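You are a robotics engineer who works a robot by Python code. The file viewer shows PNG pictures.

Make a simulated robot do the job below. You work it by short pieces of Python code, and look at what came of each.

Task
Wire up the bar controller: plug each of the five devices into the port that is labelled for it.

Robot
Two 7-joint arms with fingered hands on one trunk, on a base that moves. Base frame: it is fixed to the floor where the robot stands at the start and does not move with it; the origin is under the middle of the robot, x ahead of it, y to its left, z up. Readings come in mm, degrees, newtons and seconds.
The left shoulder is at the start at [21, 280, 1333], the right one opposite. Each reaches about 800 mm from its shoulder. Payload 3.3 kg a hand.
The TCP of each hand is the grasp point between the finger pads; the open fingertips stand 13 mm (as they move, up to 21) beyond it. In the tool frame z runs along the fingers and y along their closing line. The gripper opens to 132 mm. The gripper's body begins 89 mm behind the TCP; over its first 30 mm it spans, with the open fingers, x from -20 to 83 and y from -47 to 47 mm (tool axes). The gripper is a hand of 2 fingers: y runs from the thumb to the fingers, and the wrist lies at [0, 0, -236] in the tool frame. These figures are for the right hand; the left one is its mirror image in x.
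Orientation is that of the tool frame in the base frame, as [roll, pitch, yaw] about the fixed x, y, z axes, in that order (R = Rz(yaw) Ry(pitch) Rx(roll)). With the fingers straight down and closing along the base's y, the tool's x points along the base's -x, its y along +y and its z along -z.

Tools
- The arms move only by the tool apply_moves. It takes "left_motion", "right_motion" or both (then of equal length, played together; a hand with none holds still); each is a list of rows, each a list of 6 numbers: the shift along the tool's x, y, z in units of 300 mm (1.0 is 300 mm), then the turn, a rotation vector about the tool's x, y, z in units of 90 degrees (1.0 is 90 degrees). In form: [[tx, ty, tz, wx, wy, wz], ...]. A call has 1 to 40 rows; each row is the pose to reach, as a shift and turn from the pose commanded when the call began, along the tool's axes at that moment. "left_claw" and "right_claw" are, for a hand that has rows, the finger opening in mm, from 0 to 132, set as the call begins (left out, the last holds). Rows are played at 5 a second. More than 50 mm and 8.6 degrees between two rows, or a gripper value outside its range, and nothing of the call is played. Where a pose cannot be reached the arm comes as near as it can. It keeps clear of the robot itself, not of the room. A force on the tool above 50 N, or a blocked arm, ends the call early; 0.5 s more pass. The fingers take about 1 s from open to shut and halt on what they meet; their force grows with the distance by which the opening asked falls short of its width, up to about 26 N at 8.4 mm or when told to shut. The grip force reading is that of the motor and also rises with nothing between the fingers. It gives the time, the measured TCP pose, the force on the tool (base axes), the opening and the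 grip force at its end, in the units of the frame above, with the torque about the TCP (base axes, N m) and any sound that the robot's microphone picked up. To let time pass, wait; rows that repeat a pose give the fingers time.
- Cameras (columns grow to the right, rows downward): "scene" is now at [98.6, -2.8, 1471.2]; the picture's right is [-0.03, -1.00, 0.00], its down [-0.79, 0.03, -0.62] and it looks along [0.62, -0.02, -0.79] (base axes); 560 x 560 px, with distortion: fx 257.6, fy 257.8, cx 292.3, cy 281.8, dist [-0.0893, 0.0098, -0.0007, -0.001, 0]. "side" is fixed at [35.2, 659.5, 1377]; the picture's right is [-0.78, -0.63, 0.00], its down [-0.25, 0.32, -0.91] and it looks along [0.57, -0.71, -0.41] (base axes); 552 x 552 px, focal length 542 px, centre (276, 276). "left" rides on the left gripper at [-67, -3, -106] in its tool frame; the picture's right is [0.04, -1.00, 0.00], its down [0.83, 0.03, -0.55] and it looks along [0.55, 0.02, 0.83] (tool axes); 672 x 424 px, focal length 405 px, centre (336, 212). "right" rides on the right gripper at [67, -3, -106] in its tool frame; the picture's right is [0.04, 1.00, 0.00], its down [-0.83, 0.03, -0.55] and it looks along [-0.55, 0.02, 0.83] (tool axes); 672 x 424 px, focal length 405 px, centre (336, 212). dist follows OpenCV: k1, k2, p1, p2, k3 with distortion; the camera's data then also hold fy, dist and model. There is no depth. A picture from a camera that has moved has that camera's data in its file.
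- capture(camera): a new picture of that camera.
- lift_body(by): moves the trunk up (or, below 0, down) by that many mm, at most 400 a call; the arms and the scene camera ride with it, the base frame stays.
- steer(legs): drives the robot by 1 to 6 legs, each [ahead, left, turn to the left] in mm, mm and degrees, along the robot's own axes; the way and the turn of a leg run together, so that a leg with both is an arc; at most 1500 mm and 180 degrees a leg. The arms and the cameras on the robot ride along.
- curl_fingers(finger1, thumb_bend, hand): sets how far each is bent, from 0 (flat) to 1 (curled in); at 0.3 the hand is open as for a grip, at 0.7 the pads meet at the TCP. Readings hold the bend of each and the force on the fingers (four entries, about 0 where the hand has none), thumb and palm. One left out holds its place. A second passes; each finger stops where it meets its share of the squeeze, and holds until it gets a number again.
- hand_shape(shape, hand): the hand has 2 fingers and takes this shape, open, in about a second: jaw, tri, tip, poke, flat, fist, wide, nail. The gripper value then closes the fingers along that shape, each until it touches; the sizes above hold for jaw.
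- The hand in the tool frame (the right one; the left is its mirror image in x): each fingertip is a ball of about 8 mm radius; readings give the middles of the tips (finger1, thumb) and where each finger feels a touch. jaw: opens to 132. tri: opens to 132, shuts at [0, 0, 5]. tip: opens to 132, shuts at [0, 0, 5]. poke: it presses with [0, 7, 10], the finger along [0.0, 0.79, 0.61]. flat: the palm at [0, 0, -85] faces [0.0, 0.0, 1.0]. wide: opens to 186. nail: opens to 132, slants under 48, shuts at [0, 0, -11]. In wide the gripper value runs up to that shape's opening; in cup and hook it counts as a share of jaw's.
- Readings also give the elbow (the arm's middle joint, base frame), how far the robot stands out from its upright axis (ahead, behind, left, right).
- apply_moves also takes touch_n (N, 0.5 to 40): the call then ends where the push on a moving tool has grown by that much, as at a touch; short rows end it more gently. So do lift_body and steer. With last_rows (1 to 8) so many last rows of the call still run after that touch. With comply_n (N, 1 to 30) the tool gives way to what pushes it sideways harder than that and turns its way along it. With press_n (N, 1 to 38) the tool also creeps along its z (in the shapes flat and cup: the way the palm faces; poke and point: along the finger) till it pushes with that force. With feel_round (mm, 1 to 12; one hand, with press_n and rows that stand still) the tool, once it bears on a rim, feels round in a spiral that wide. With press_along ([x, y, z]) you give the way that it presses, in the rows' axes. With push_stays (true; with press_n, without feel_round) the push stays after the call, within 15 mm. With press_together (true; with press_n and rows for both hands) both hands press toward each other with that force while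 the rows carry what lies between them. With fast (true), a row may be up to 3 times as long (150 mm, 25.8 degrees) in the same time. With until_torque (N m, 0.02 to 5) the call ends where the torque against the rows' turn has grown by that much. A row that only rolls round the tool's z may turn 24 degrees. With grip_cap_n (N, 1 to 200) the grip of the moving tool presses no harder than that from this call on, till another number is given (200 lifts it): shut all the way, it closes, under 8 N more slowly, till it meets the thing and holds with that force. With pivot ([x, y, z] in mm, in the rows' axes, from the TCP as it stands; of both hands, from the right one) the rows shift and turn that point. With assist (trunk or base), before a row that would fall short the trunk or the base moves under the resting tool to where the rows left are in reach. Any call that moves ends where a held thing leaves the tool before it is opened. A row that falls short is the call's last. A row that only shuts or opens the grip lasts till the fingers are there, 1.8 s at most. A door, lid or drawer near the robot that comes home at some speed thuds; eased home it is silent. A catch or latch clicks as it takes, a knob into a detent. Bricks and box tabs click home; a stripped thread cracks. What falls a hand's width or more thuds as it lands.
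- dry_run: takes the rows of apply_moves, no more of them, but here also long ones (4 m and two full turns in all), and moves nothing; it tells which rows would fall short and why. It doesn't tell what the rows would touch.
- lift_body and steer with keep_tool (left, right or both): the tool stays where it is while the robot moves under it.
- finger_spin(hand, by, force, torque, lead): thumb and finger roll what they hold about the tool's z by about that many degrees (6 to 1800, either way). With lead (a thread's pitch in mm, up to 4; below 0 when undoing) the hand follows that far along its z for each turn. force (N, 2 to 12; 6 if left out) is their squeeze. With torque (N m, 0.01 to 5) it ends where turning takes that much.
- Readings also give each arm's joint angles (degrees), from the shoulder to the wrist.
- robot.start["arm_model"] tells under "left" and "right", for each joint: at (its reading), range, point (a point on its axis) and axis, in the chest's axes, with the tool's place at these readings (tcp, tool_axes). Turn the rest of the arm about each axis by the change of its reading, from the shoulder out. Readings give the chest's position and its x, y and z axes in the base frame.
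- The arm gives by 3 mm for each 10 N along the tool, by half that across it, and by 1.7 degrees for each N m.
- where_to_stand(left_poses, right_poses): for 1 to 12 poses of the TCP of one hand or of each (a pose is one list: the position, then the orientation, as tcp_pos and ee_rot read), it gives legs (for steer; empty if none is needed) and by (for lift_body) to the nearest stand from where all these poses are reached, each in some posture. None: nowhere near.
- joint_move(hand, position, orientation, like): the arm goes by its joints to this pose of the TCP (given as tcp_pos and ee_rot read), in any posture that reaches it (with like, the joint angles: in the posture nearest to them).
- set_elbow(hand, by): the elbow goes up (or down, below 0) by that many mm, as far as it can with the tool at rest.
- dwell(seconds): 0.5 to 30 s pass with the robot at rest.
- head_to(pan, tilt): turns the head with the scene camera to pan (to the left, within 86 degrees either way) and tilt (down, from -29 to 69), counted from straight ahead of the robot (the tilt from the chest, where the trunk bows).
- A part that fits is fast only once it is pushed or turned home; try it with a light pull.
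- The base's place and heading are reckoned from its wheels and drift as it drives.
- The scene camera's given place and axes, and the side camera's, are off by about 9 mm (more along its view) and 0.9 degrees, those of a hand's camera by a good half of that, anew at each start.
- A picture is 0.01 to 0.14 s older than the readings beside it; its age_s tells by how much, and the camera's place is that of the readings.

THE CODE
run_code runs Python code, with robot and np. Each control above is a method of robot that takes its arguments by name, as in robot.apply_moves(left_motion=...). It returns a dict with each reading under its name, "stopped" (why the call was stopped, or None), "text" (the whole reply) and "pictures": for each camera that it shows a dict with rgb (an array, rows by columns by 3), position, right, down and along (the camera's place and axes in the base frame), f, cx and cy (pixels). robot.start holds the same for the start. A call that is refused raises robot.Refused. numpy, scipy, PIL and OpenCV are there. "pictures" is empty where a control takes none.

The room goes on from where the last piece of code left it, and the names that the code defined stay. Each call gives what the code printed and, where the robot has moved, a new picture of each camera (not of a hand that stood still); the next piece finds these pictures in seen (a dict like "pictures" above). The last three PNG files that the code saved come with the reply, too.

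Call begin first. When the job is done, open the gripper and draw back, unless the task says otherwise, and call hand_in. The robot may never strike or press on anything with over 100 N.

Request:
begin()

```text
The code runs in /workdir/runs/start0.
time: 0.0
left_tcp_pos: [270.2, 86.5, 1199.5]
left_ee_rot: [-180.0, 0.0, 180.0]
left_wrist_force: [0.7, -0.7, 0.1]
left_torque: [0.03, 0.01, 0.02]
left_grip_width: 131.9
left_gripper_force: 0.0
left_shape: jaw
left_bend: [0.3, 0.3]
left_finger forces: [0.0, 0.1, 0.0, 0.0, 0.0, 0.0]
left_fingertips: [[-0.2, 74.1, 4.8], [0.3, -75.2, 4.7]]
left_joint angles: [134.4, 9.2, -97.4, 116.8, -68.0, 38.3, -67.6]
left_elbow: [232.4, 299.6, 1530.3]
right_tcp_pos: [260.1, -112.2, 1214.0]
right_ee_rot: [180.0, 0.0, 180.0]
right_wrist_force: [0.5, 0.4, 0.8]
right_torque: [0.03, -0.02, 0.02]
right_grip_width: 132.0
right_gripper_force: 0.0
right_shape: jaw
right_bend: [0.3, 0.3]
right_finger forces: [0.0, 0.0, 0.0, 0.0, 0.1, 0.1]
right_fingertips: [[-0.2, 74.6, 4.5], [0.3, -73.3, 4.9]]
right_joint angles: [157.2, 9.0, -121.6, 123.5, -35.7, 45.3, 118.3]
right_elbow: [149.9, -300.9, 1593.9]
trunk travel left (down, up): [-614.0, 147.0]
robot x, y, heading: [-2.6, -1.0, 0.2]
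stands out: [362.0, 280.0, 361.0, 375.0]
chest position: [5.2, 0.3, 1331.6]
chest axes: [[1.0, 0.0, -0.0067], [0.0, 1.0, 0.0001], [0.0067, -0.0001, 1.0]]
head pan, tilt: [-1.8, 51.8]
at 0 s; pictures: scene, right, left, side
```

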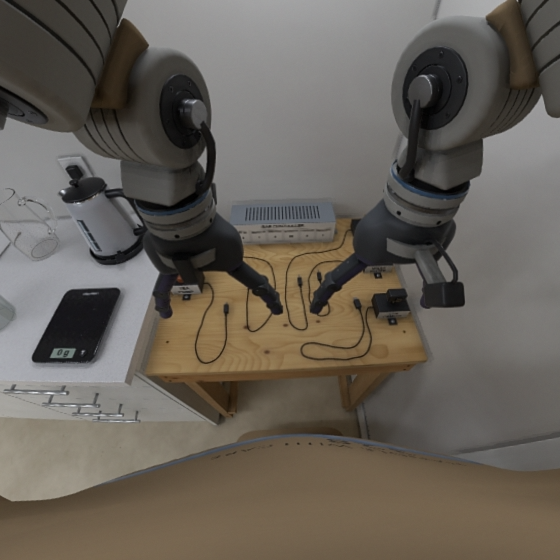

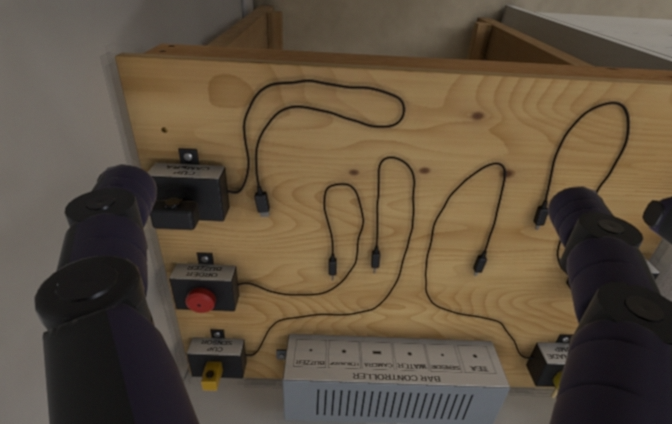

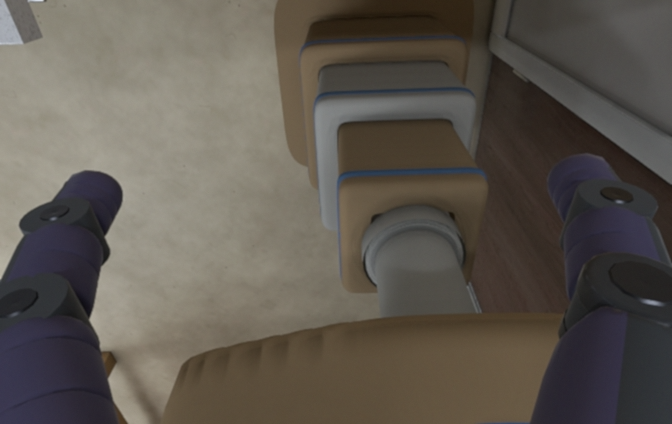

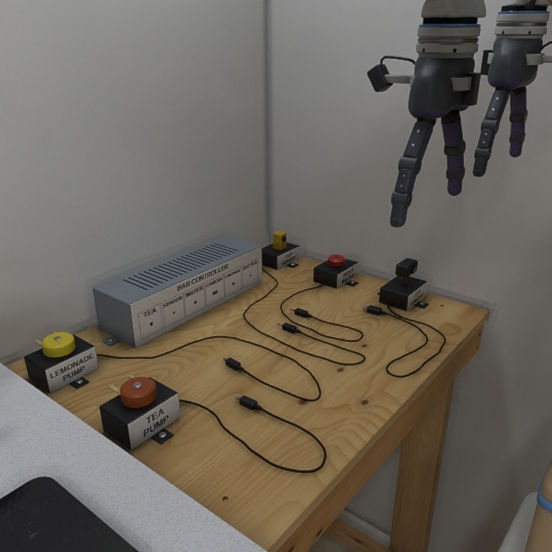

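```python
import numpy as np, cv2, os
from PIL import Image
print(robot.start.keys())
for k,v in robot.start['pictures'].items():
    print(k,{a:(b if a!='rgb' else b.shape) for a,b in v.items()})
print(robot.start['arm_model'])
def save(p,name,box=None,s=2):
    im=p['rgb'] if isinstance(p,dict) else p
    if box: im=im[box[1]:box[3],box[0]:box[2]]
    im=cv2.resize(np.ascontiguousarray(im),None,fx=s,fy=s,interpolation=cv2.INTER_CUBIC)
    Image.fromarray(im).save(name)
P=robot.start['pictures']
save(P['side'],'a.png',(0,200,500,500),3)
save(P['right'],'b.png',None,2)
save(P['scene'],'c.png',(130,180,440,400),4)
print(os.getcwd())
```

```text
dict_keys(['stopped', 'text', 'time', 'left_tcp_pos', 'left_ee_rot', 'left_wrist_force', 'left_torque', 'left_grip_width', 'left_gripper_force', 'left_shape', 'left_bend', 'left_finger forces', 'left_fingertips', 'left_joint angles', 'left_elbow', 'right_tcp_pos', 'right_ee_rot', 'right_wrist_force', 'right_torque', 'right_grip_width', 'right_gripper_force', 'right_shape', 'right_bend', 'right_finger forces', 'right_fingertips', 'right_joint angles', 'right_elbow', 'trunk travel left (down, up)', 'robot x, y, heading', 'stands out', 'chest position', 'chest axes', 'head pan, tilt', 'pictures', 'arm_model'])
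scene {'position': array([  98.6,   -2.8, 1471.2]), 'right': array([-0.0321, -0.9995,  0.    ]), 'down': array([-0.7869,  0.0253, -0.6166]), 'along': array([ 0.6163, -0.0198, -0.7873]), 'f': 257.6, 'cx': 292.3, 'cy': 281.8, 'fy': 257.8, 'dist': array([-0.0893,  0.0098, -0.0007, -0.001 ,  0.    ]), 'model': 'radial', 'age_s': 0.018, 'rgb': (560, 560, 3)}
right {'position': array([ 193.6, -116.8, 1320.5]), 'right': array([-4.070e-02,  9.991e-01, -3.000e-04]), 'down': array([0.8318, 0.034 , 0.554 ]), 'along': array([ 0.5536,  0.0223, -0.8325]), 'f': 404.9, 'cx': 336.0, 'cy': 212.0, 'age_s': 0.045, 'rgb': (424, 672, 3)}
left {'position': array([ 336.9,   83.7, 1304. ]), 'right': array([-4.120e-02, -9.992e-01, -3.000e-04]), 'down': array([-0.8314,  0.0341,  0.5547]), 'along': array([-0.5542,  0.0231, -0.832 ]), 'f': 404.9, 'cx': 336.0, 'cy': 212.0, 'age_s': 0.036, 'rgb': (424, 672, 3)}
side {'position': array([  35.2,  659.5, 1377. ]), 'right': array([-0.7805, -0.6251,  0.    ]), 'down': array([-0.2532,  0.3162, -0.9143]), 'along': array([ 0.5715, -0.7136, -0.4051]), 'f': 541.9, 'cx': 276.0, 'cy': 276.0, 'age_s': 0.047, 'rgb': (552, 552, 3)}
{'left': {'at': [134.35, 9.18, -97.38, 116.8, -68.02, 38.35, -67.59], 'range': [[-66.0, 170.0], [-23.0, 147.0], [-147.0, 147.0], [2.0, 144.0], [-84.0, 84.0], [-115.0, 115.0], [-172.0, 172.0]], 'point': [[16.3, 214.3, 0.9], [16.3, 280.4, 0.9], [77.8, 294.3, 61.4], [227.1, 299.1, 203.0], [220.4, 103.4, 162.4], [261.5, 86.6, 107.2], [262.0, 86.6, 52.2]], 'axis': [[0.0, -1.0, 0.0001], [-0.701, 0.0001, 0.7131], [-0.704, -0.1596, -0.692], [0.6806, 0.1267, -0.7216], [-0.7198, 0.2989, -0.6265], [0.3812, 0.9245, 0.0032], [-0.0083, 0.0, 1.0]], 'slides': [False, False, False, False, False, False, False], 'tcp': [263.5, 86.6, -129.1], 'tool_axes': [[-1.0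, 0.0, -0.0083], [0.0, 1.0, 0.0], [0.0083, 0.0, -1.0]]}, 'right': {'at': [157.18, 9.0, -121.62, 123.52, -35.71, 45.28, 118.3], 'range': [[-66.0, 170.0], [-23.0, 147.0], [-147.0, 147.0], [2.0, 144.0], [-84.0, 84.0], [-115.0, 115.0], [-172.0, 172.0]], 'point': [[16.3, -214.0, 1.0], [16.3, -280.1, 1.0], [49.6, -293.7, 80.6], [142.3, -301.8, 264.1], [206.4, -136.4, 171.7], [251.1, -112.5, 122.3], [251.6, -112.5, 67.3]], 'axis': [[0.0, -1.0, 0.0001], [0.9228, 0.0, -0.3853], [0.3806, -0.1564, 0.9114], [-0.7541, 0.5179, 0.4037], [0.6128, 0.334, 0.7162], [-0.4746, 0.8802, -0.0044], [0.0092, 0.0, -1.0]], 'slides': [False, False, False, False, False, False, False], 'tcp': [253.3, -112.5, -114.0], 'tool_axes': [[-1.0, -0.0006, -0.0092], [-0.0006, 1.0, 0.0], [0.0092, 0.0, -1.0]]}}
/workdir/runs/start0
at 0 s; pictures: a.png, b.png, c.png
```

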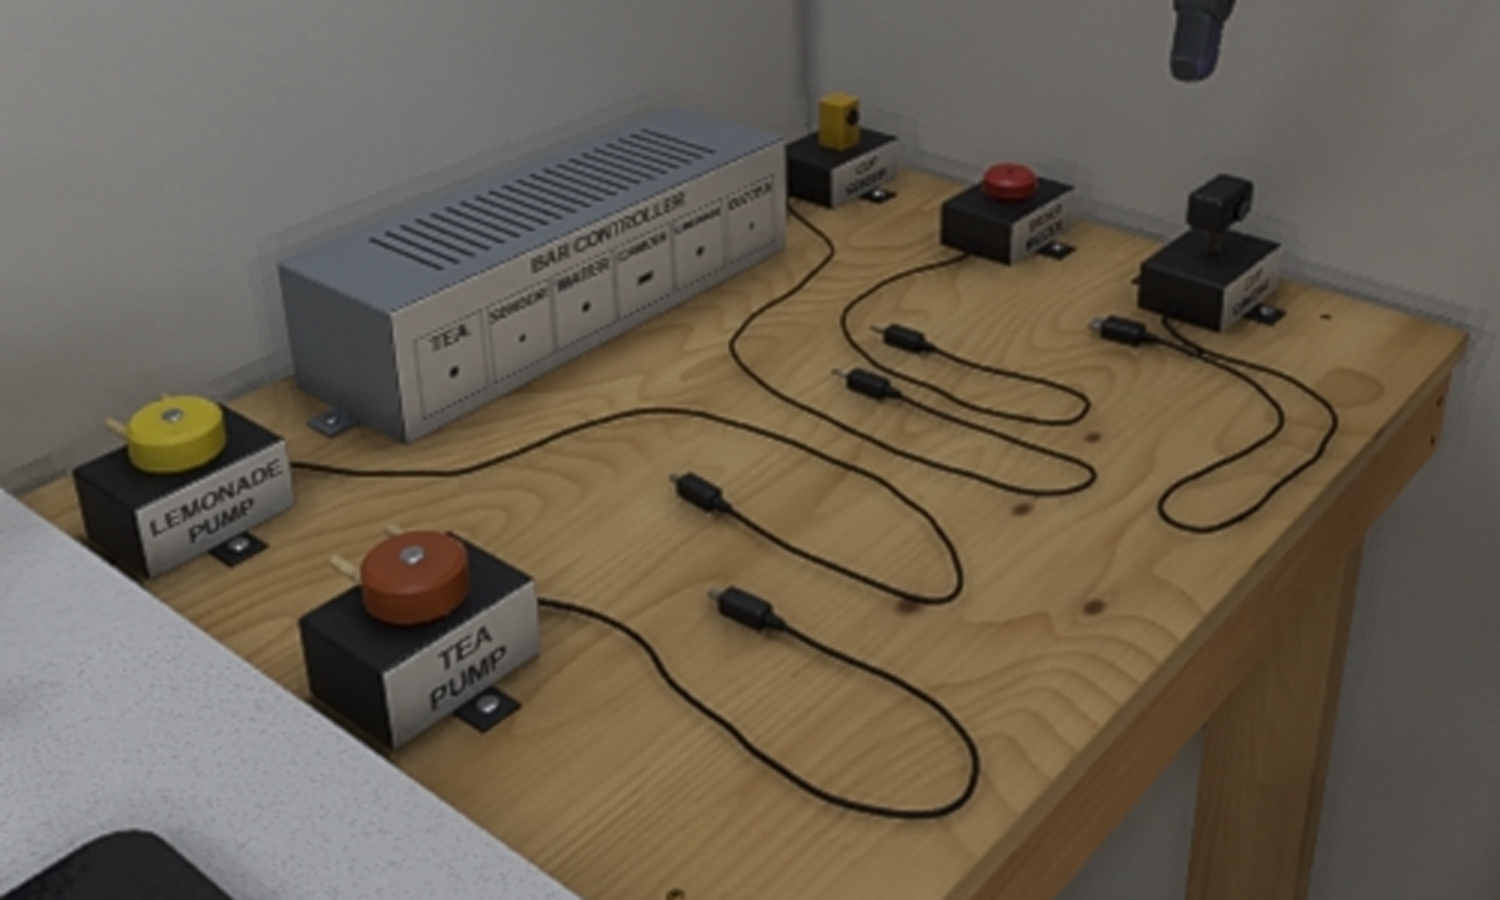

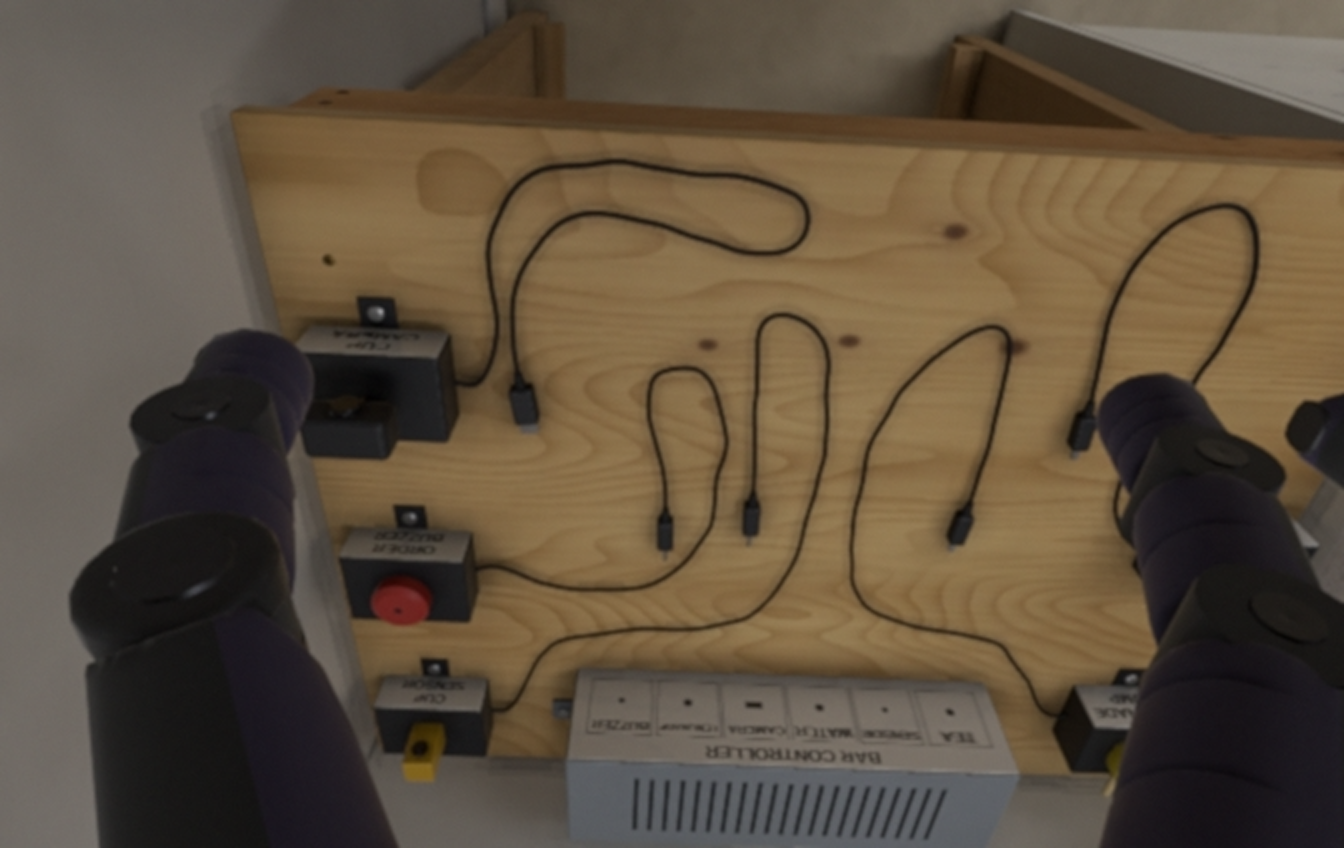

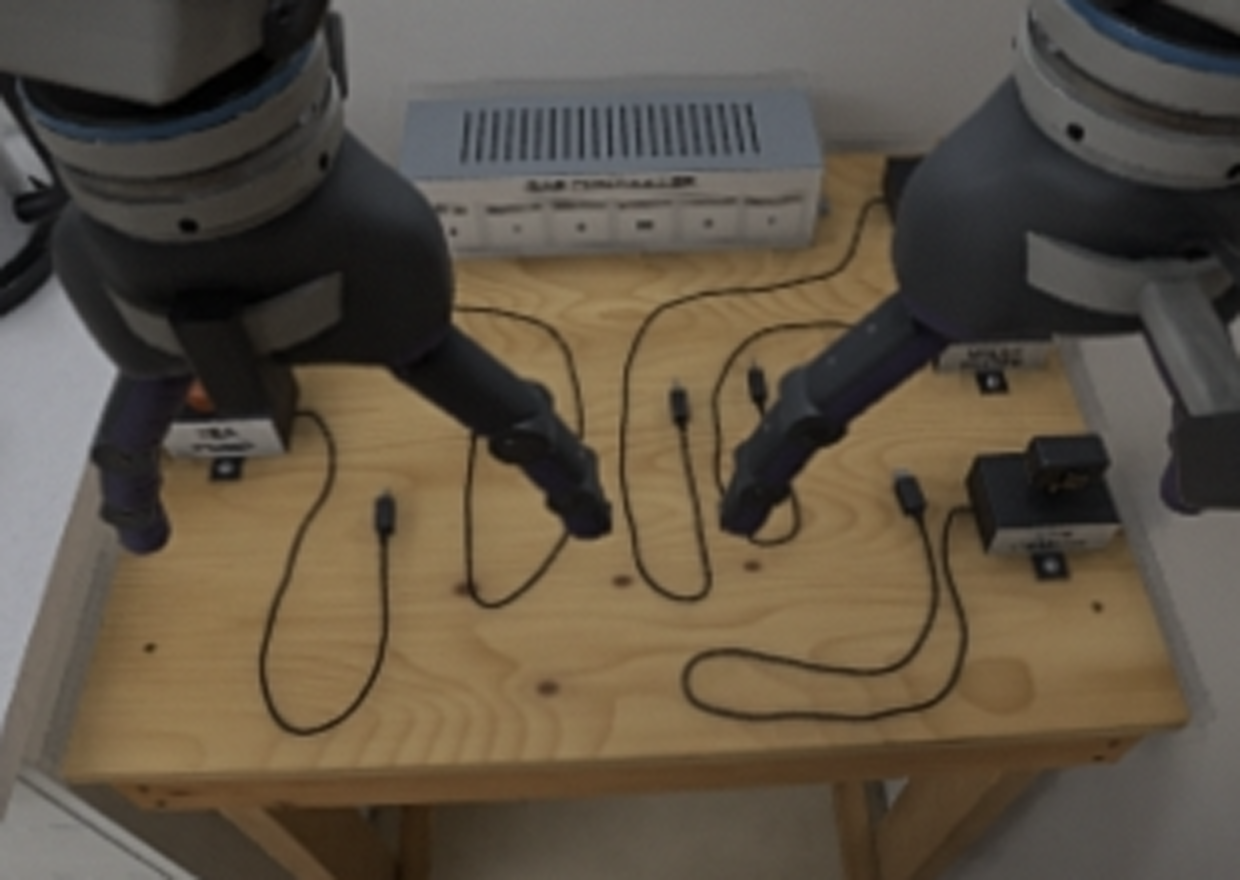

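```python
from scipy.spatial.transform import Rotation as Rot
np.set_printoptions(precision=2,suppress=True,linewidth=150)
def ray(p,u,v):
    if 'dist' in p and p['dist'] is not None and np.any(p['dist']):
        K=np.array([[p['f'],0,p['cx']],[0,p.get('fy',p['f']),p['cy']],[0,0,1.]])
        x,y=cv2.undistortPoints(np.array([[[u,v]]],float),K,np.array(p['dist']))[0,0]
    else:
        x=(u-p['cx'])/p['f'];y=(v-p['cy'])/p['f']
    d=x*np.array(p['right'])+y*np.array(p['down'])+np.array(p['along'])
    return np.array(p['position'],float),d/np.linalg.norm(d)
def tri(rays):
    A=np.zeros((3,3));b=np.zeros(3)
    for o,d in rays:
        M=np.eye(3)-np.outer(d,d);A+=M;b+=M@o
    X=np.linalg.solve(A,b)
    return X,[round(float(np.linalg.norm(np.cross(X-o,d))),2) for o,d in rays]
def proj(p,X):
    d=np.array(X,float)-p['position']
    z=d@p['along'];return np.array([p['cx']+p['f']*(d@p['right'])/z,p['cy']+p['f']*(d@p['down'])/z])
def onz(p,u,v,z):
    o,d=ray(p,u,v);return o+d*(z-o[2])/d[2]
F={'tea':((1081,433),(745,607),(385,514)),'lem':((960,527),(699,492),None),'sen':((751,518),(868,384),(680,405)),'buz':((665,533),(903,339),(757,383)),'cam':((524,404),(1123,330),(908,495)),
'TEA':((950,712),(454,371),(453,231)),'SEN':((885,710),(522,338),(517,229)),'WAT':((819,707),(586,306),(581,227)),'CAM':((753,705),(646,277),(645,225)),'LEM':((688,702),(700,251),(708,223)),'BUZ':((621,700),(752,225),(772,220)),
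'knot1':((955,231),(1094,606),(548,688)),'knot2':((849,341),(1021,509),(622,581)),'knot3':((708,344),(1092,437),(752,566)),'hole':((328,259),(1325,316),(1097,607)),
'corner':((233,112),(1466,337),(1188,715)),'ctlTL':((1017,773),(391,310),None),'ctlTR':((567,759),(784,140),(822,167)),'ctlBL':((988,686),(408,440),None),'ctlBR':((579,671),(786,249),(812,245))}
for k,(r,s,c) in F.items():
    rs=[ray(P['right'],r[0]/2,r[1]/2),ray(P['side'],s[0]/3,s[1]/3+200)]
    if c: rs.append(ray(P['scene'],c[0]/4+130,c[1]/4+180))
    print(k,*tri(rs))
```

```text
tea [482.44 166.33 875.23] [2.77, 0.78, 3.54]
lem [569.97 105.93 876.51] [0.51, 0.51]
sen [565.02 -43.09 879.63] [2.68, 2.09, 3.21]
buz [ 581.9  -102.49  880.77] [3.98, 2.26, 4.07]
cam [ 473.57 -195.61  886.07] [4.58, 0.96, 4.68]
TEA [739.24 134.12 903.05] [4.16, 4.09, 6.94]
SEN [738.65  81.21 903.6 ] [4.27, 4.15, 6.9]
WAT [737.27  28.01 904.72] [4.64, 4.73, 6.97]
CAM [735.73 -24.92 906.07] [5.12, 4.61, 7.07]
LEM [734.9  -76.74 906.56] [5.43, 4.74, 6.85]
BUZ [ 733.83 -129.6   908.21] [6.03, 4.66, 6.81]
knot1 [351.38  51.57 871.6 ] [1.07, 1.05, 0.49]
knot2 [424.44   3.5  872.7 ] [1.0, 0.38, 1.26]
knot3 [430.25 -83.15 875.13] [1.98, 0.68, 2.04]
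hole [ 381.89 -302.05  884.78] [4.64, 0.93, 5.38]
corner [ 303.8  -337.54  882.69] [3.99, 4.93, 8.5]
ctlTL [746.31 168.41 956.63] [2.48, 2.48]
ctlTR [ 733.85 -165.36  961.7 ] [7.28, 4.8, 7.93]
ctlBL [742.67 171.18 875.83] [0.02, 0.02]
ctlBR [ 734.67 -166.03  878.21] [5.45, 2.62, 6.35]
at 0 s; pictures: none, as the robot has not moved
```

```python
for uv in [(358,405),(368,437),(220,425),(232,415),(345,405),(355,410),(400,455),(545,440)]:
    print(uv,onz(P['scene'],*uv,0))
for uv in [(490,50),(490,0),(672,185),(470,130),(275,20),(290,165),(490,20),(100,355),(0,42),(42,38)]:
    print('L',uv,onz(P['left'],*uv,0))
def Rt(tilt,yaw=0,hand='right'):
    # fingers down, tilted forward by tilt; camera behind
    R0=np.array([[-1,0,0],[0,1,0],[0,0,-1.]]) if hand=='right' else np.array([[1,0,0],[0,-1,0],[0,0,-1.]])
    return Rot.from_euler('z',yaw,degrees=True).as_matrix()@Rot.from_euler('y',-tilt,degrees=True).as_matrix()@R0
def eul(R): return Rot.from_matrix(R).as_euler('xyz',degrees=True)
print(Rt(30))
for t in (20,30,45):
  for nm,pl,po in [('buz',[582,-102,878],[725,-130,904]),('cam',[474,-195,878],[725,-25,904]),('sen',[565,-43,878],[725,81,904]),('lem',[570,106,878],[725,-77,904]),('tea',[482,166,878],[725,134,904])]:
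    for h in ('right','left'):
        e=list(eul(Rt(t,0,h)))
        r=robot.where_to_stand(**{h+'_poses':[pl+e,po+e]})
        print(t,nm,h,r['text'].replace('\n',' ')[:200])
save(P['scene'],'c.png',None,2)
```

```text
(358, 405) [ 396.44 -366.95    0.  ]
(368, 437) [ 237.73 -392.44    0.  ]
(220, 425) [320.17 364.49   0.  ]
(232, 415) [368.7  306.32   0.  ]
(345, 405) [ 400.15 -296.48    0.  ]
(355, 410) [ 371.88 -346.54    0.  ]
(400, 455) [ 145.2  -538.34   -0.  ]
(545, 440) [  126.4  -1364.25     0.  ]
L (490, 50) [  43.42 -374.76    0.  ]
L (490, 0) [ 180.59 -351.67    0.  ]
L (672, 185) [ -462.61 -1128.95     0.  ]
L (470, 130) [-214.64 -350.52    0.  ]
L (275, 20) [153.8  271.22   0.  ]
L (290, 165) [-322.13  276.69    0.  ]
L (490, 20) [ 127.78 -360.56    0.  ]
L (100, 355) [-1352.39  1350.       0.  ]
L (0, 42) [ 127.53 1110.04    0.  ]
L (42, 38) [133.41 978.05   0.  ]
[[-0.87  0.    0.5 ]
 [ 0.    1.    0.  ]
 [-0.5   0.   -0.87]]
20 buz right legs: [[150.0, 0.0, 0.0], [0.0, 0.0, 15.0]] by: -100.0
20 buz left legs: [[75.0, 0.0, 0.0], [0.0, 0.0, -60.0]] by: 0.0
20 cam right legs: [[150.0, 0.0, 0.0], [0.0, 0.0, 30.0]] by: 0.0
20 cam left legs: [[0.0, 0.0, -60.0]] by: -100.0
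20 sen right legs: [[150.0, 0.0, 0.0], [0.0, 0.0, 30.0]] by: -200.0
20 sen left legs: [[150.0, 0.0, 0.0], [0.0, 0.0, -15.0]] by: -100.0
20 lem right legs: [[75.0, 0.0, 0.0], [0.0, 0.0, 30.0]] by: -100.0
20 lem left legs: [[0.0, 0.0, -60.0]] by: -100.0
20 tea right legs: [[75.0, 75.0, 0.0], [0.0, 0.0, 60.0]] by: 0.0
20 tea left legs: [[150.0, 0.0, 0.0], [0.0, 0.0, -30.0]] by: 0.0
30 buz right legs: [[150.0, 0.0, 0.0], [0.0, 0.0, 15.0]] by: 0.0
30 buz left legs: [[0.0, 0.0, -60.0]] by: -100.0
30 cam right legs: [[75.0, 75.0, 0.0], [0.0, 0.0, 30.0]] by: 0.0
30 cam left legs: [[0.0, 0.0, -60.0]] by: 0.0
30 sen right legs: [[150.0, 0.0, 0.0], [0.0, 0.0, 30.0]] by: -100.0
30 sen left legs: [[150.0, 0.0, 0.0], [0.0, 0.0, -15.0]] by: -100.0
30 lem right legs: [[150.0, 0.0, 0.0], [0.0, 0.0, 15.0]] by: -100.0
30 lem left legs: [[150.0, 0.0, 0.0], [0.0, 0.0, -30.0]] by: -100.0
30 tea right legs: [[0.0, 0.0, 60.0]] by: -100.0
30 tea left legs: [[150.0, 0.0, 0.0], [0.0, 0.0, -15.0]] by: 0.0
45 buz right legs: [[150.0, 0.0, 0.0]] by: -100.0
45 buz left legs: [[0.0, 0.0, -60.0]] by: -100.0
45 cam right legs: [[75.0, 75.0, 0.0], [0.0, 0.0, 15.0]] by: -100.0
45 cam left legs: [[0.0, 0.0, -60.0]] by: 0.0
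45 sen right legs: [[75.0, 75.0, 0.0], [0.0, 0.0, 30.0]] by: -100.0
45 sen left legs: [[150.0, 0.0, 0.0], [0.0, 0.0, -15.0]] by: 0.0
45 lem right legs: [[75.0, 75.0, 0.0], [0.0, 0.0, 15.0]] by: -100.0
45 lem left legs: [[150.0, 0.0, 0.0], [0.0, 0.0, -30.0]] by: -100.0
45 tea right legs: [[0.0, 150.0, 0.0], [0.0, 0.0, 30.0]] by: -200.0
45 tea left legs: [[150.0, 0.0, 0.0]] by: -100.0
at 0 s; pictures: scene, side, c.png
```

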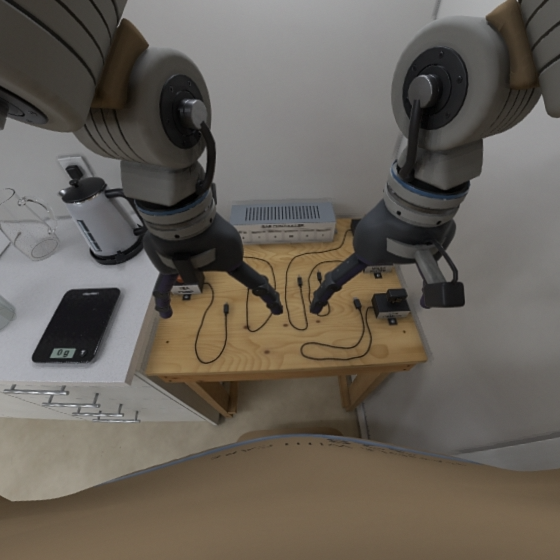

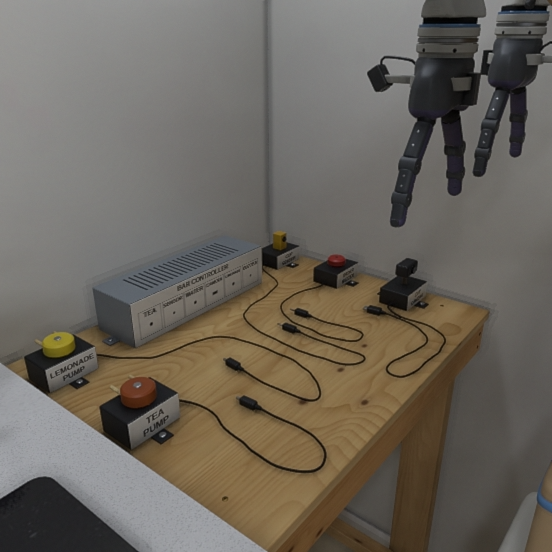

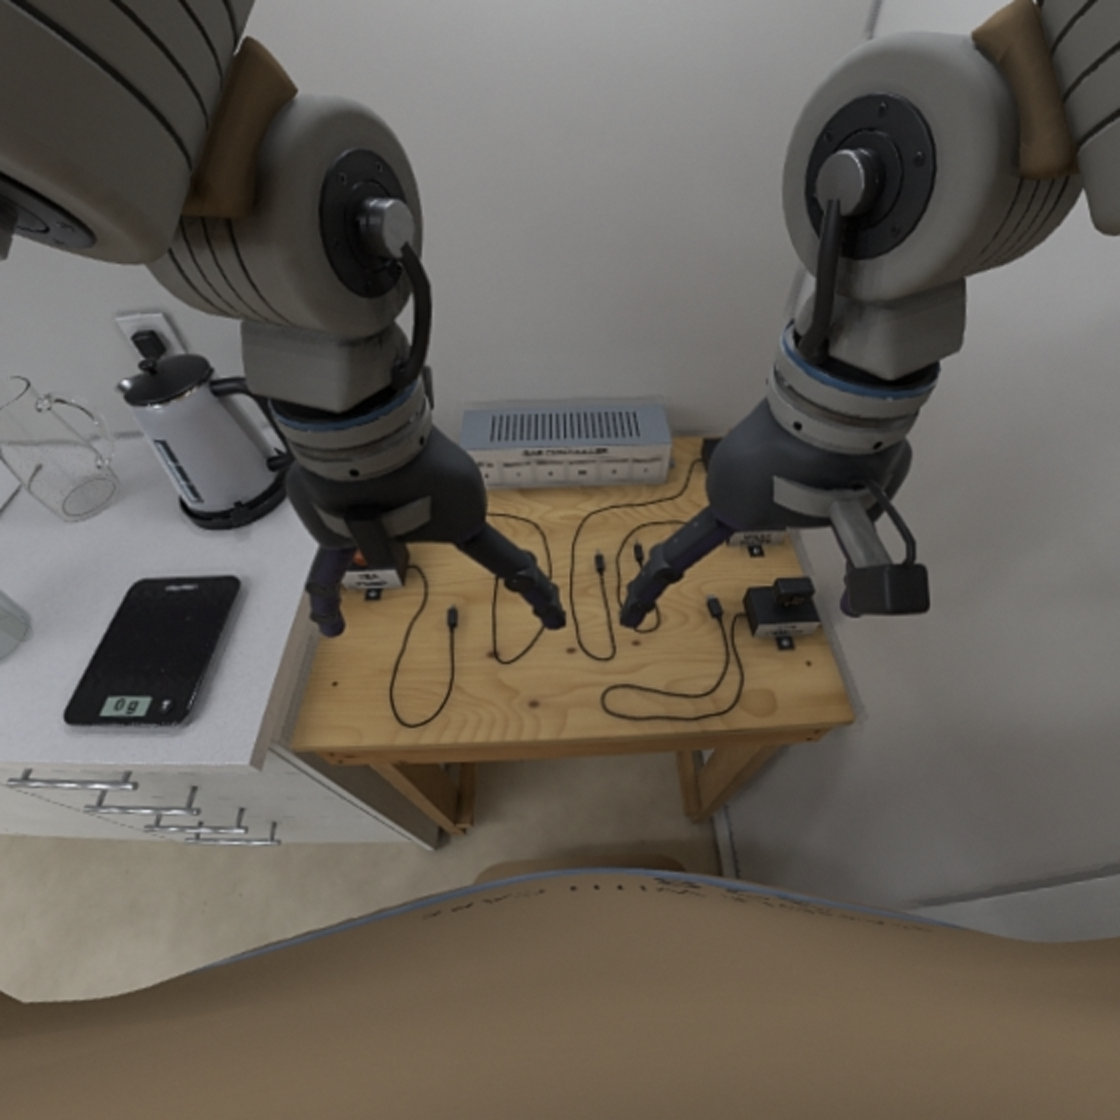

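```python
V={}
for nm,(pan,tilt) in {'r':(-70,45),'l':(70,55),'d':(0,69)}.items():
    r=robot.head_to(pan=pan,tilt=tilt)
    p=robot.capture(camera='scene')['pictures']['scene'];V[nm]=p
    save(p,f'h_{nm}.png',None,2)
    print(p['position'],p['along'])
```

```text
[  46.2  -85.4 1481.6] [ 0.24 -0.67 -0.71]
[  42.4   74.6 1466.8] [ 0.19  0.54 -0.82]
[  75.7   -0.1 1449.8] [ 0.36  0.   -0.93]
at 6 s; pictures: scene, side, h_r.png, h_l.png, h_d.png
```

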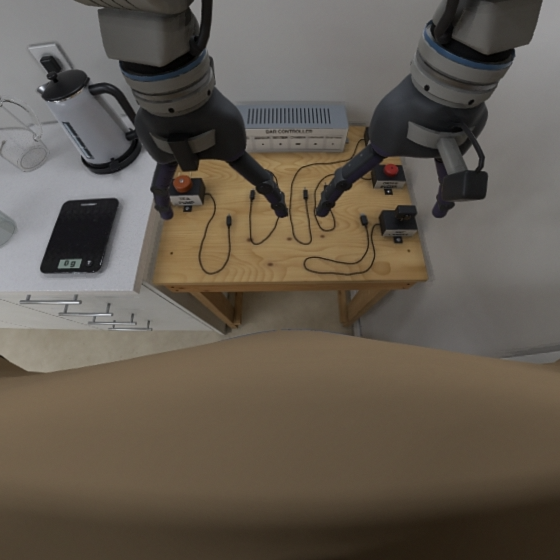

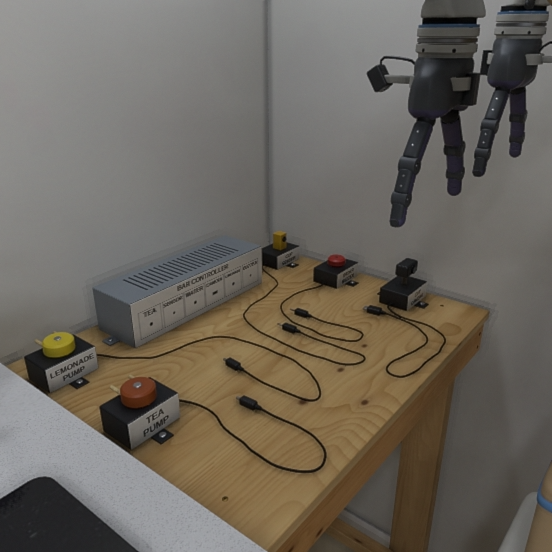

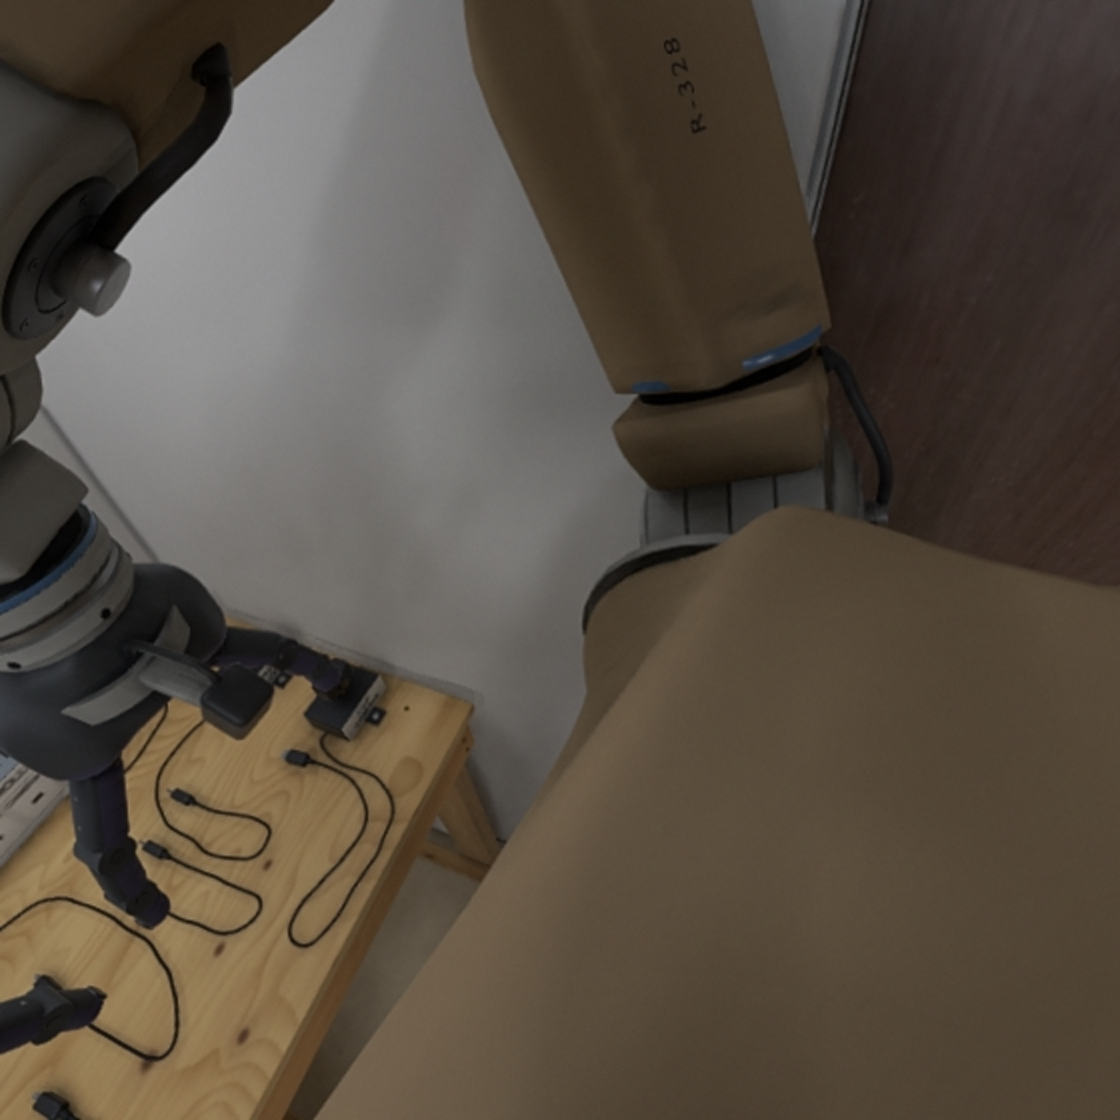

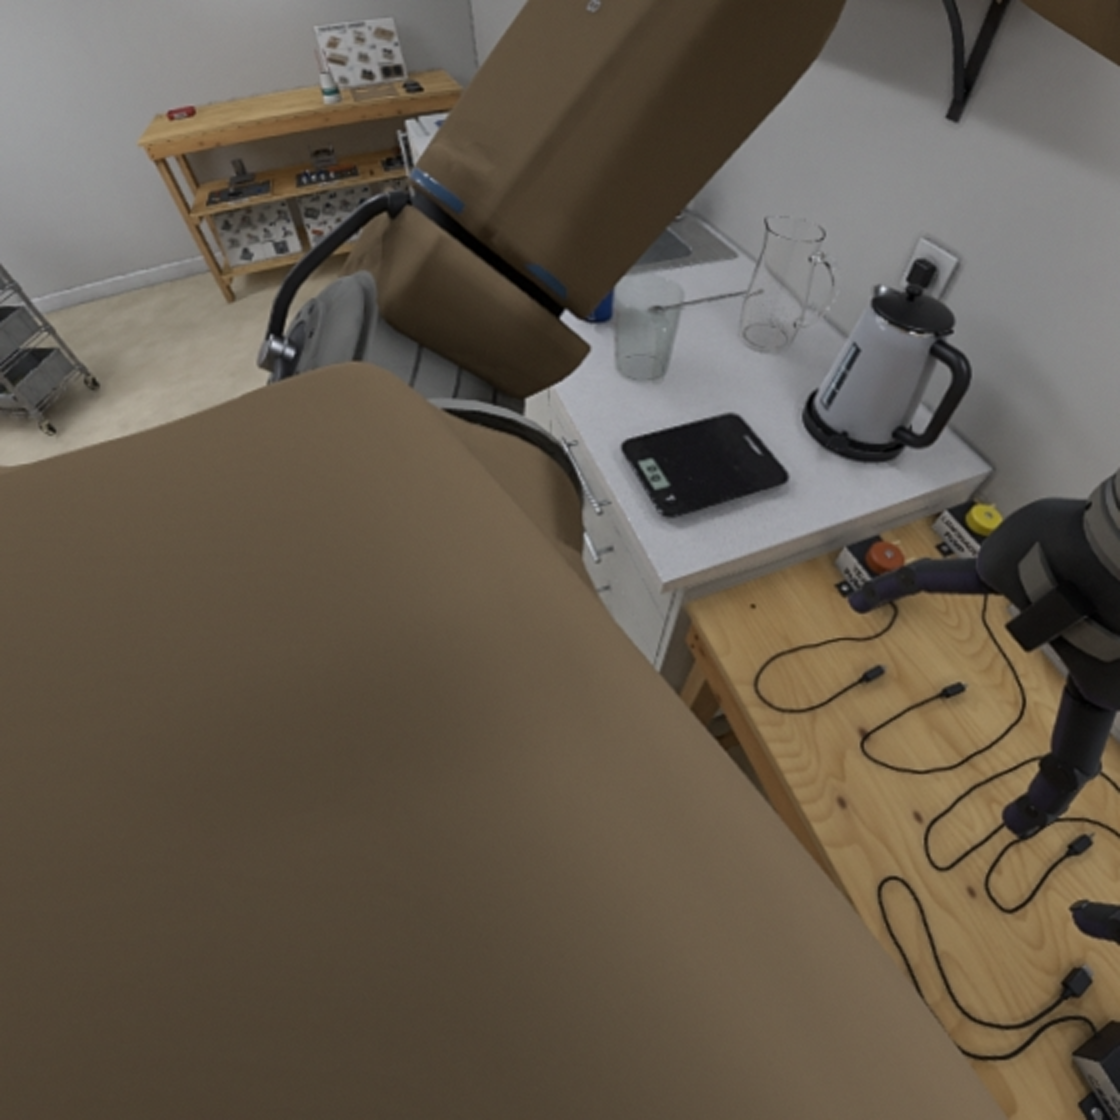

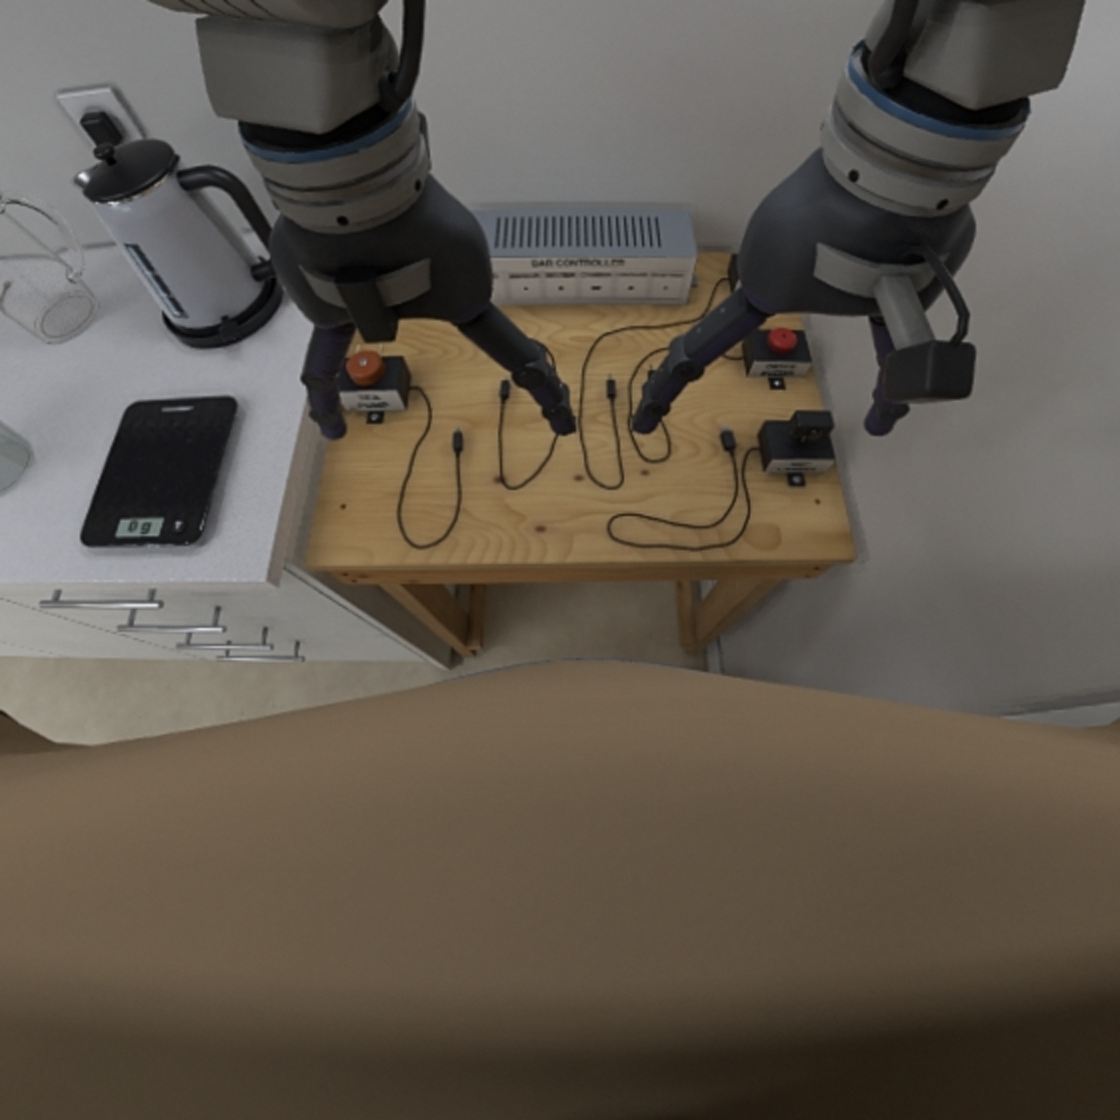

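```python
S=dict(robot.start)
def upd(r):
    for k,v in r.items():
        if k not in('pictures',): S[k]=v
    return r
def pose(h):
    return np.array(S[h+'_tcp_pos'],float),Rot.from_euler('xyz',S[h+'_ee_rot'],degrees=True).as_matrix()
def rows_to(h,way,step=30,astep=6,start=None):
    p0,R0=start if start else pose(h)
    rows=[];pa,Ra=p0,R0
    for pb,Rb in way:
        pb=pa if pb is None else np.array(pb,float);Rb=Ra if Rb is None else Rb
        rv=Rot.from_matrix(Ra.T@Rb).as_rotvec()
        n=max(1,int(np.ceil(np.linalg.norm(pb-pa)/step)),int(np.ceil(np.degrees(np.linalg.norm(rv))/astep)))
        for i in range(1,n+1):
            t=i/n;p=pa+(pb-pa)*t;R=Ra@Rot.from_rotvec(rv*t).as_matrix()
            rows.append(list(R0.T@(p-p0)/300)+list(Rot.from_matrix(R0.T@R).as_rotvec()/(np.pi/2)))
        pa,Ra=pb,Rb
    return [[float(x) for x in r] for r in rows]
def st(h):
    print(h,'pos',np.array(S[h+'_tcp_pos']),'rot',np.array(S[h+'_ee_rot']),'F',np.array(S[h+'_wrist_force']),'grip',S[h+'_grip_width'],S[h+'_gripper_force'],'elbow',np.array(S[h+'_elbow']),'q',np.array(S[h+'_joint angles']),'out',S['stands out'],'stop',S['stopped'],'t',S['time'])
def mv(h,pos=None,R=None,way=None,claw=None,step=30,astep=6,hold=0,quiet=False,**kw):
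    rows=rows_to(h,way or [(pos,R)],step,astep)
    rows+= [rows[-1]]*hold
    a={h+'_motion':rows}
    if claw is not None:a[h+'_claw']=claw
    r=upd(robot.apply_moves(**a,**kw))
    if not quiet or r['stopped']: st(h)
    return r
def cap(c):
    r=robot.capture(camera=c);return r['pictures'][c]
r=upd(robot.head_to(pan=0,tilt=52))
print(r['text'])
p,R=pose('left')
R1=Rot.from_euler('y',-15,degrees=True).as_matrix()@R
d=robot.dry_run(left_motion=rows_to('left',[(p+[0,0,-10],R1)]))
print(d)
```

```text
time: 7.4
left_tcp_pos: [270.6, 86.4, 1199.4]
left_ee_rot: [-180.0, 0.0, 180.0]
left_wrist_force: [-0.1, 1.0, 1.0]
left_torque: [-0.02, 0.0, 0.03]
left_grip_width: 131.9
left_gripper_force: 0.1
left_shape: jaw
left_bend: [0.3, 0.3]
left_finger forces: [0.0, 0.1, 0.1, 0.1, 0.0, 0.1]
left_fingertips: [[-0.2, 74.1, 4.8], [0.3, -75.2, 4.7]]
left_joint angles: [134.3, 9.1, -97.5, 116.7, -68.0, 38.4, -67.7]
left_elbow: [232.4, 299.6, 1530.3]
right_tcp_pos: [260.4, -112.3, 1213.8]
right_ee_rot: [180.0, -0.1, 180.0]
right_wrist_force: [0.2, 0.3, 0.1]
right_torque: [-0.03, -0.01, 0.0]
right_grip_width: 132.0
right_gripper_force: 0.0
right_shape: jaw
right_bend: [0.3, 0.3]
right_finger forces: [0.1, 0.0, 0.0, 0.0, 0.0, 0.0]
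right_fingertips: [[-0.2, 74.6, 4.5], [0.3, -73.3, 4.9]]
right_joint angles: [157.1, 9.0, -121.7, 123.4, -35.7, 45.3, 118.2]
right_elbow: [149.9, -300.9, 1593.9]
trunk travel left (down, up): [-614.0, 147.0]
robot x, y, heading: [-2.6, -1.0, 0.2]
stands out: [362.0, 280.0, 360.0, 375.0]
chest position: [5.2, 0.3, 1331.6]
chest axes: [[1.0, 0.0, -0.0067], [0.0, 1.0, 0.0001], [0.0067, -0.0001, 1.0]]
head pan, tilt: [0.0, 52.0]
{'stopped': None, 'text': 'every row is in reach\nleft fingertips at the last pose, as now bent (base frame): [[270.0, 161.0, 1186.0], [270.0, 12.0, 1186.0]]', 'every row is in reach': '', 'left fingertips at the last pose, as now bent (base frame)': [[270.0, 161.0, 1186.0], [270.0, 12.0, 1186.0]], 'pictures': {}}
at 7 s; pictures: scene, side
```

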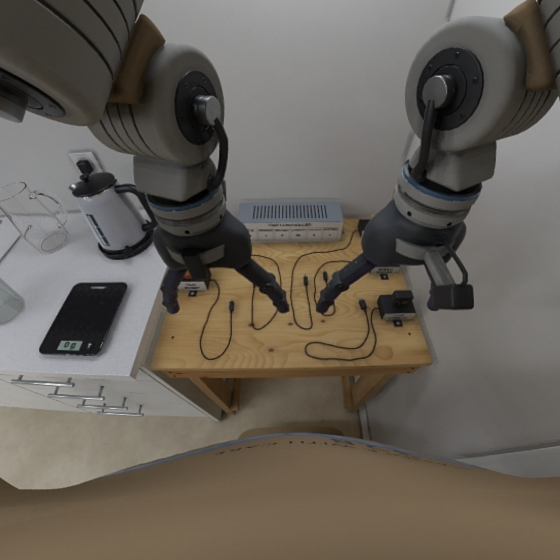

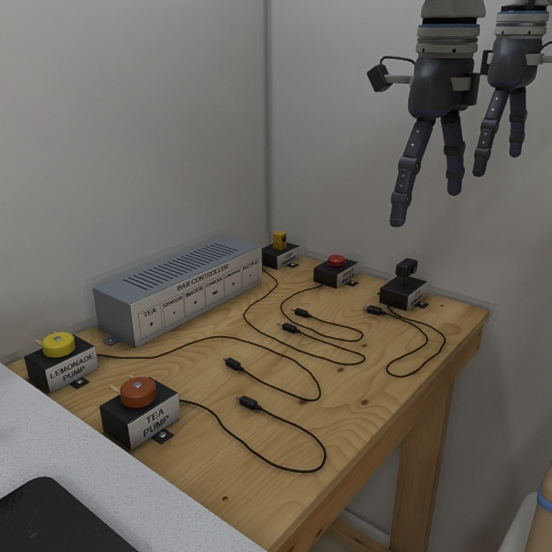

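```python
r=mv('left',p+[10,0,-30],R1)
pl=cap('left');V['base']=pl
save(pl,'a.png',None,2)
print(pl['position'],pl['along'])
```

```text
left pos [ 279.2   87.2 1170.8] rot [179.8  15.  180. ] F [-0.4  0.2  0.5] grip 131.9 0.1 elbow [ 229.7  279.2 1537.2] q [134.8   5.1 -95.9 130.4 -68.1  20.1 -52.3] out [333.0, 280.0, 345.0, 375.0] stop None t 9.2
[ 316.6   82.3 1289.8] [-0.32  0.03 -0.95]
at 9 s; pictures: scene, left, side, a.png
```

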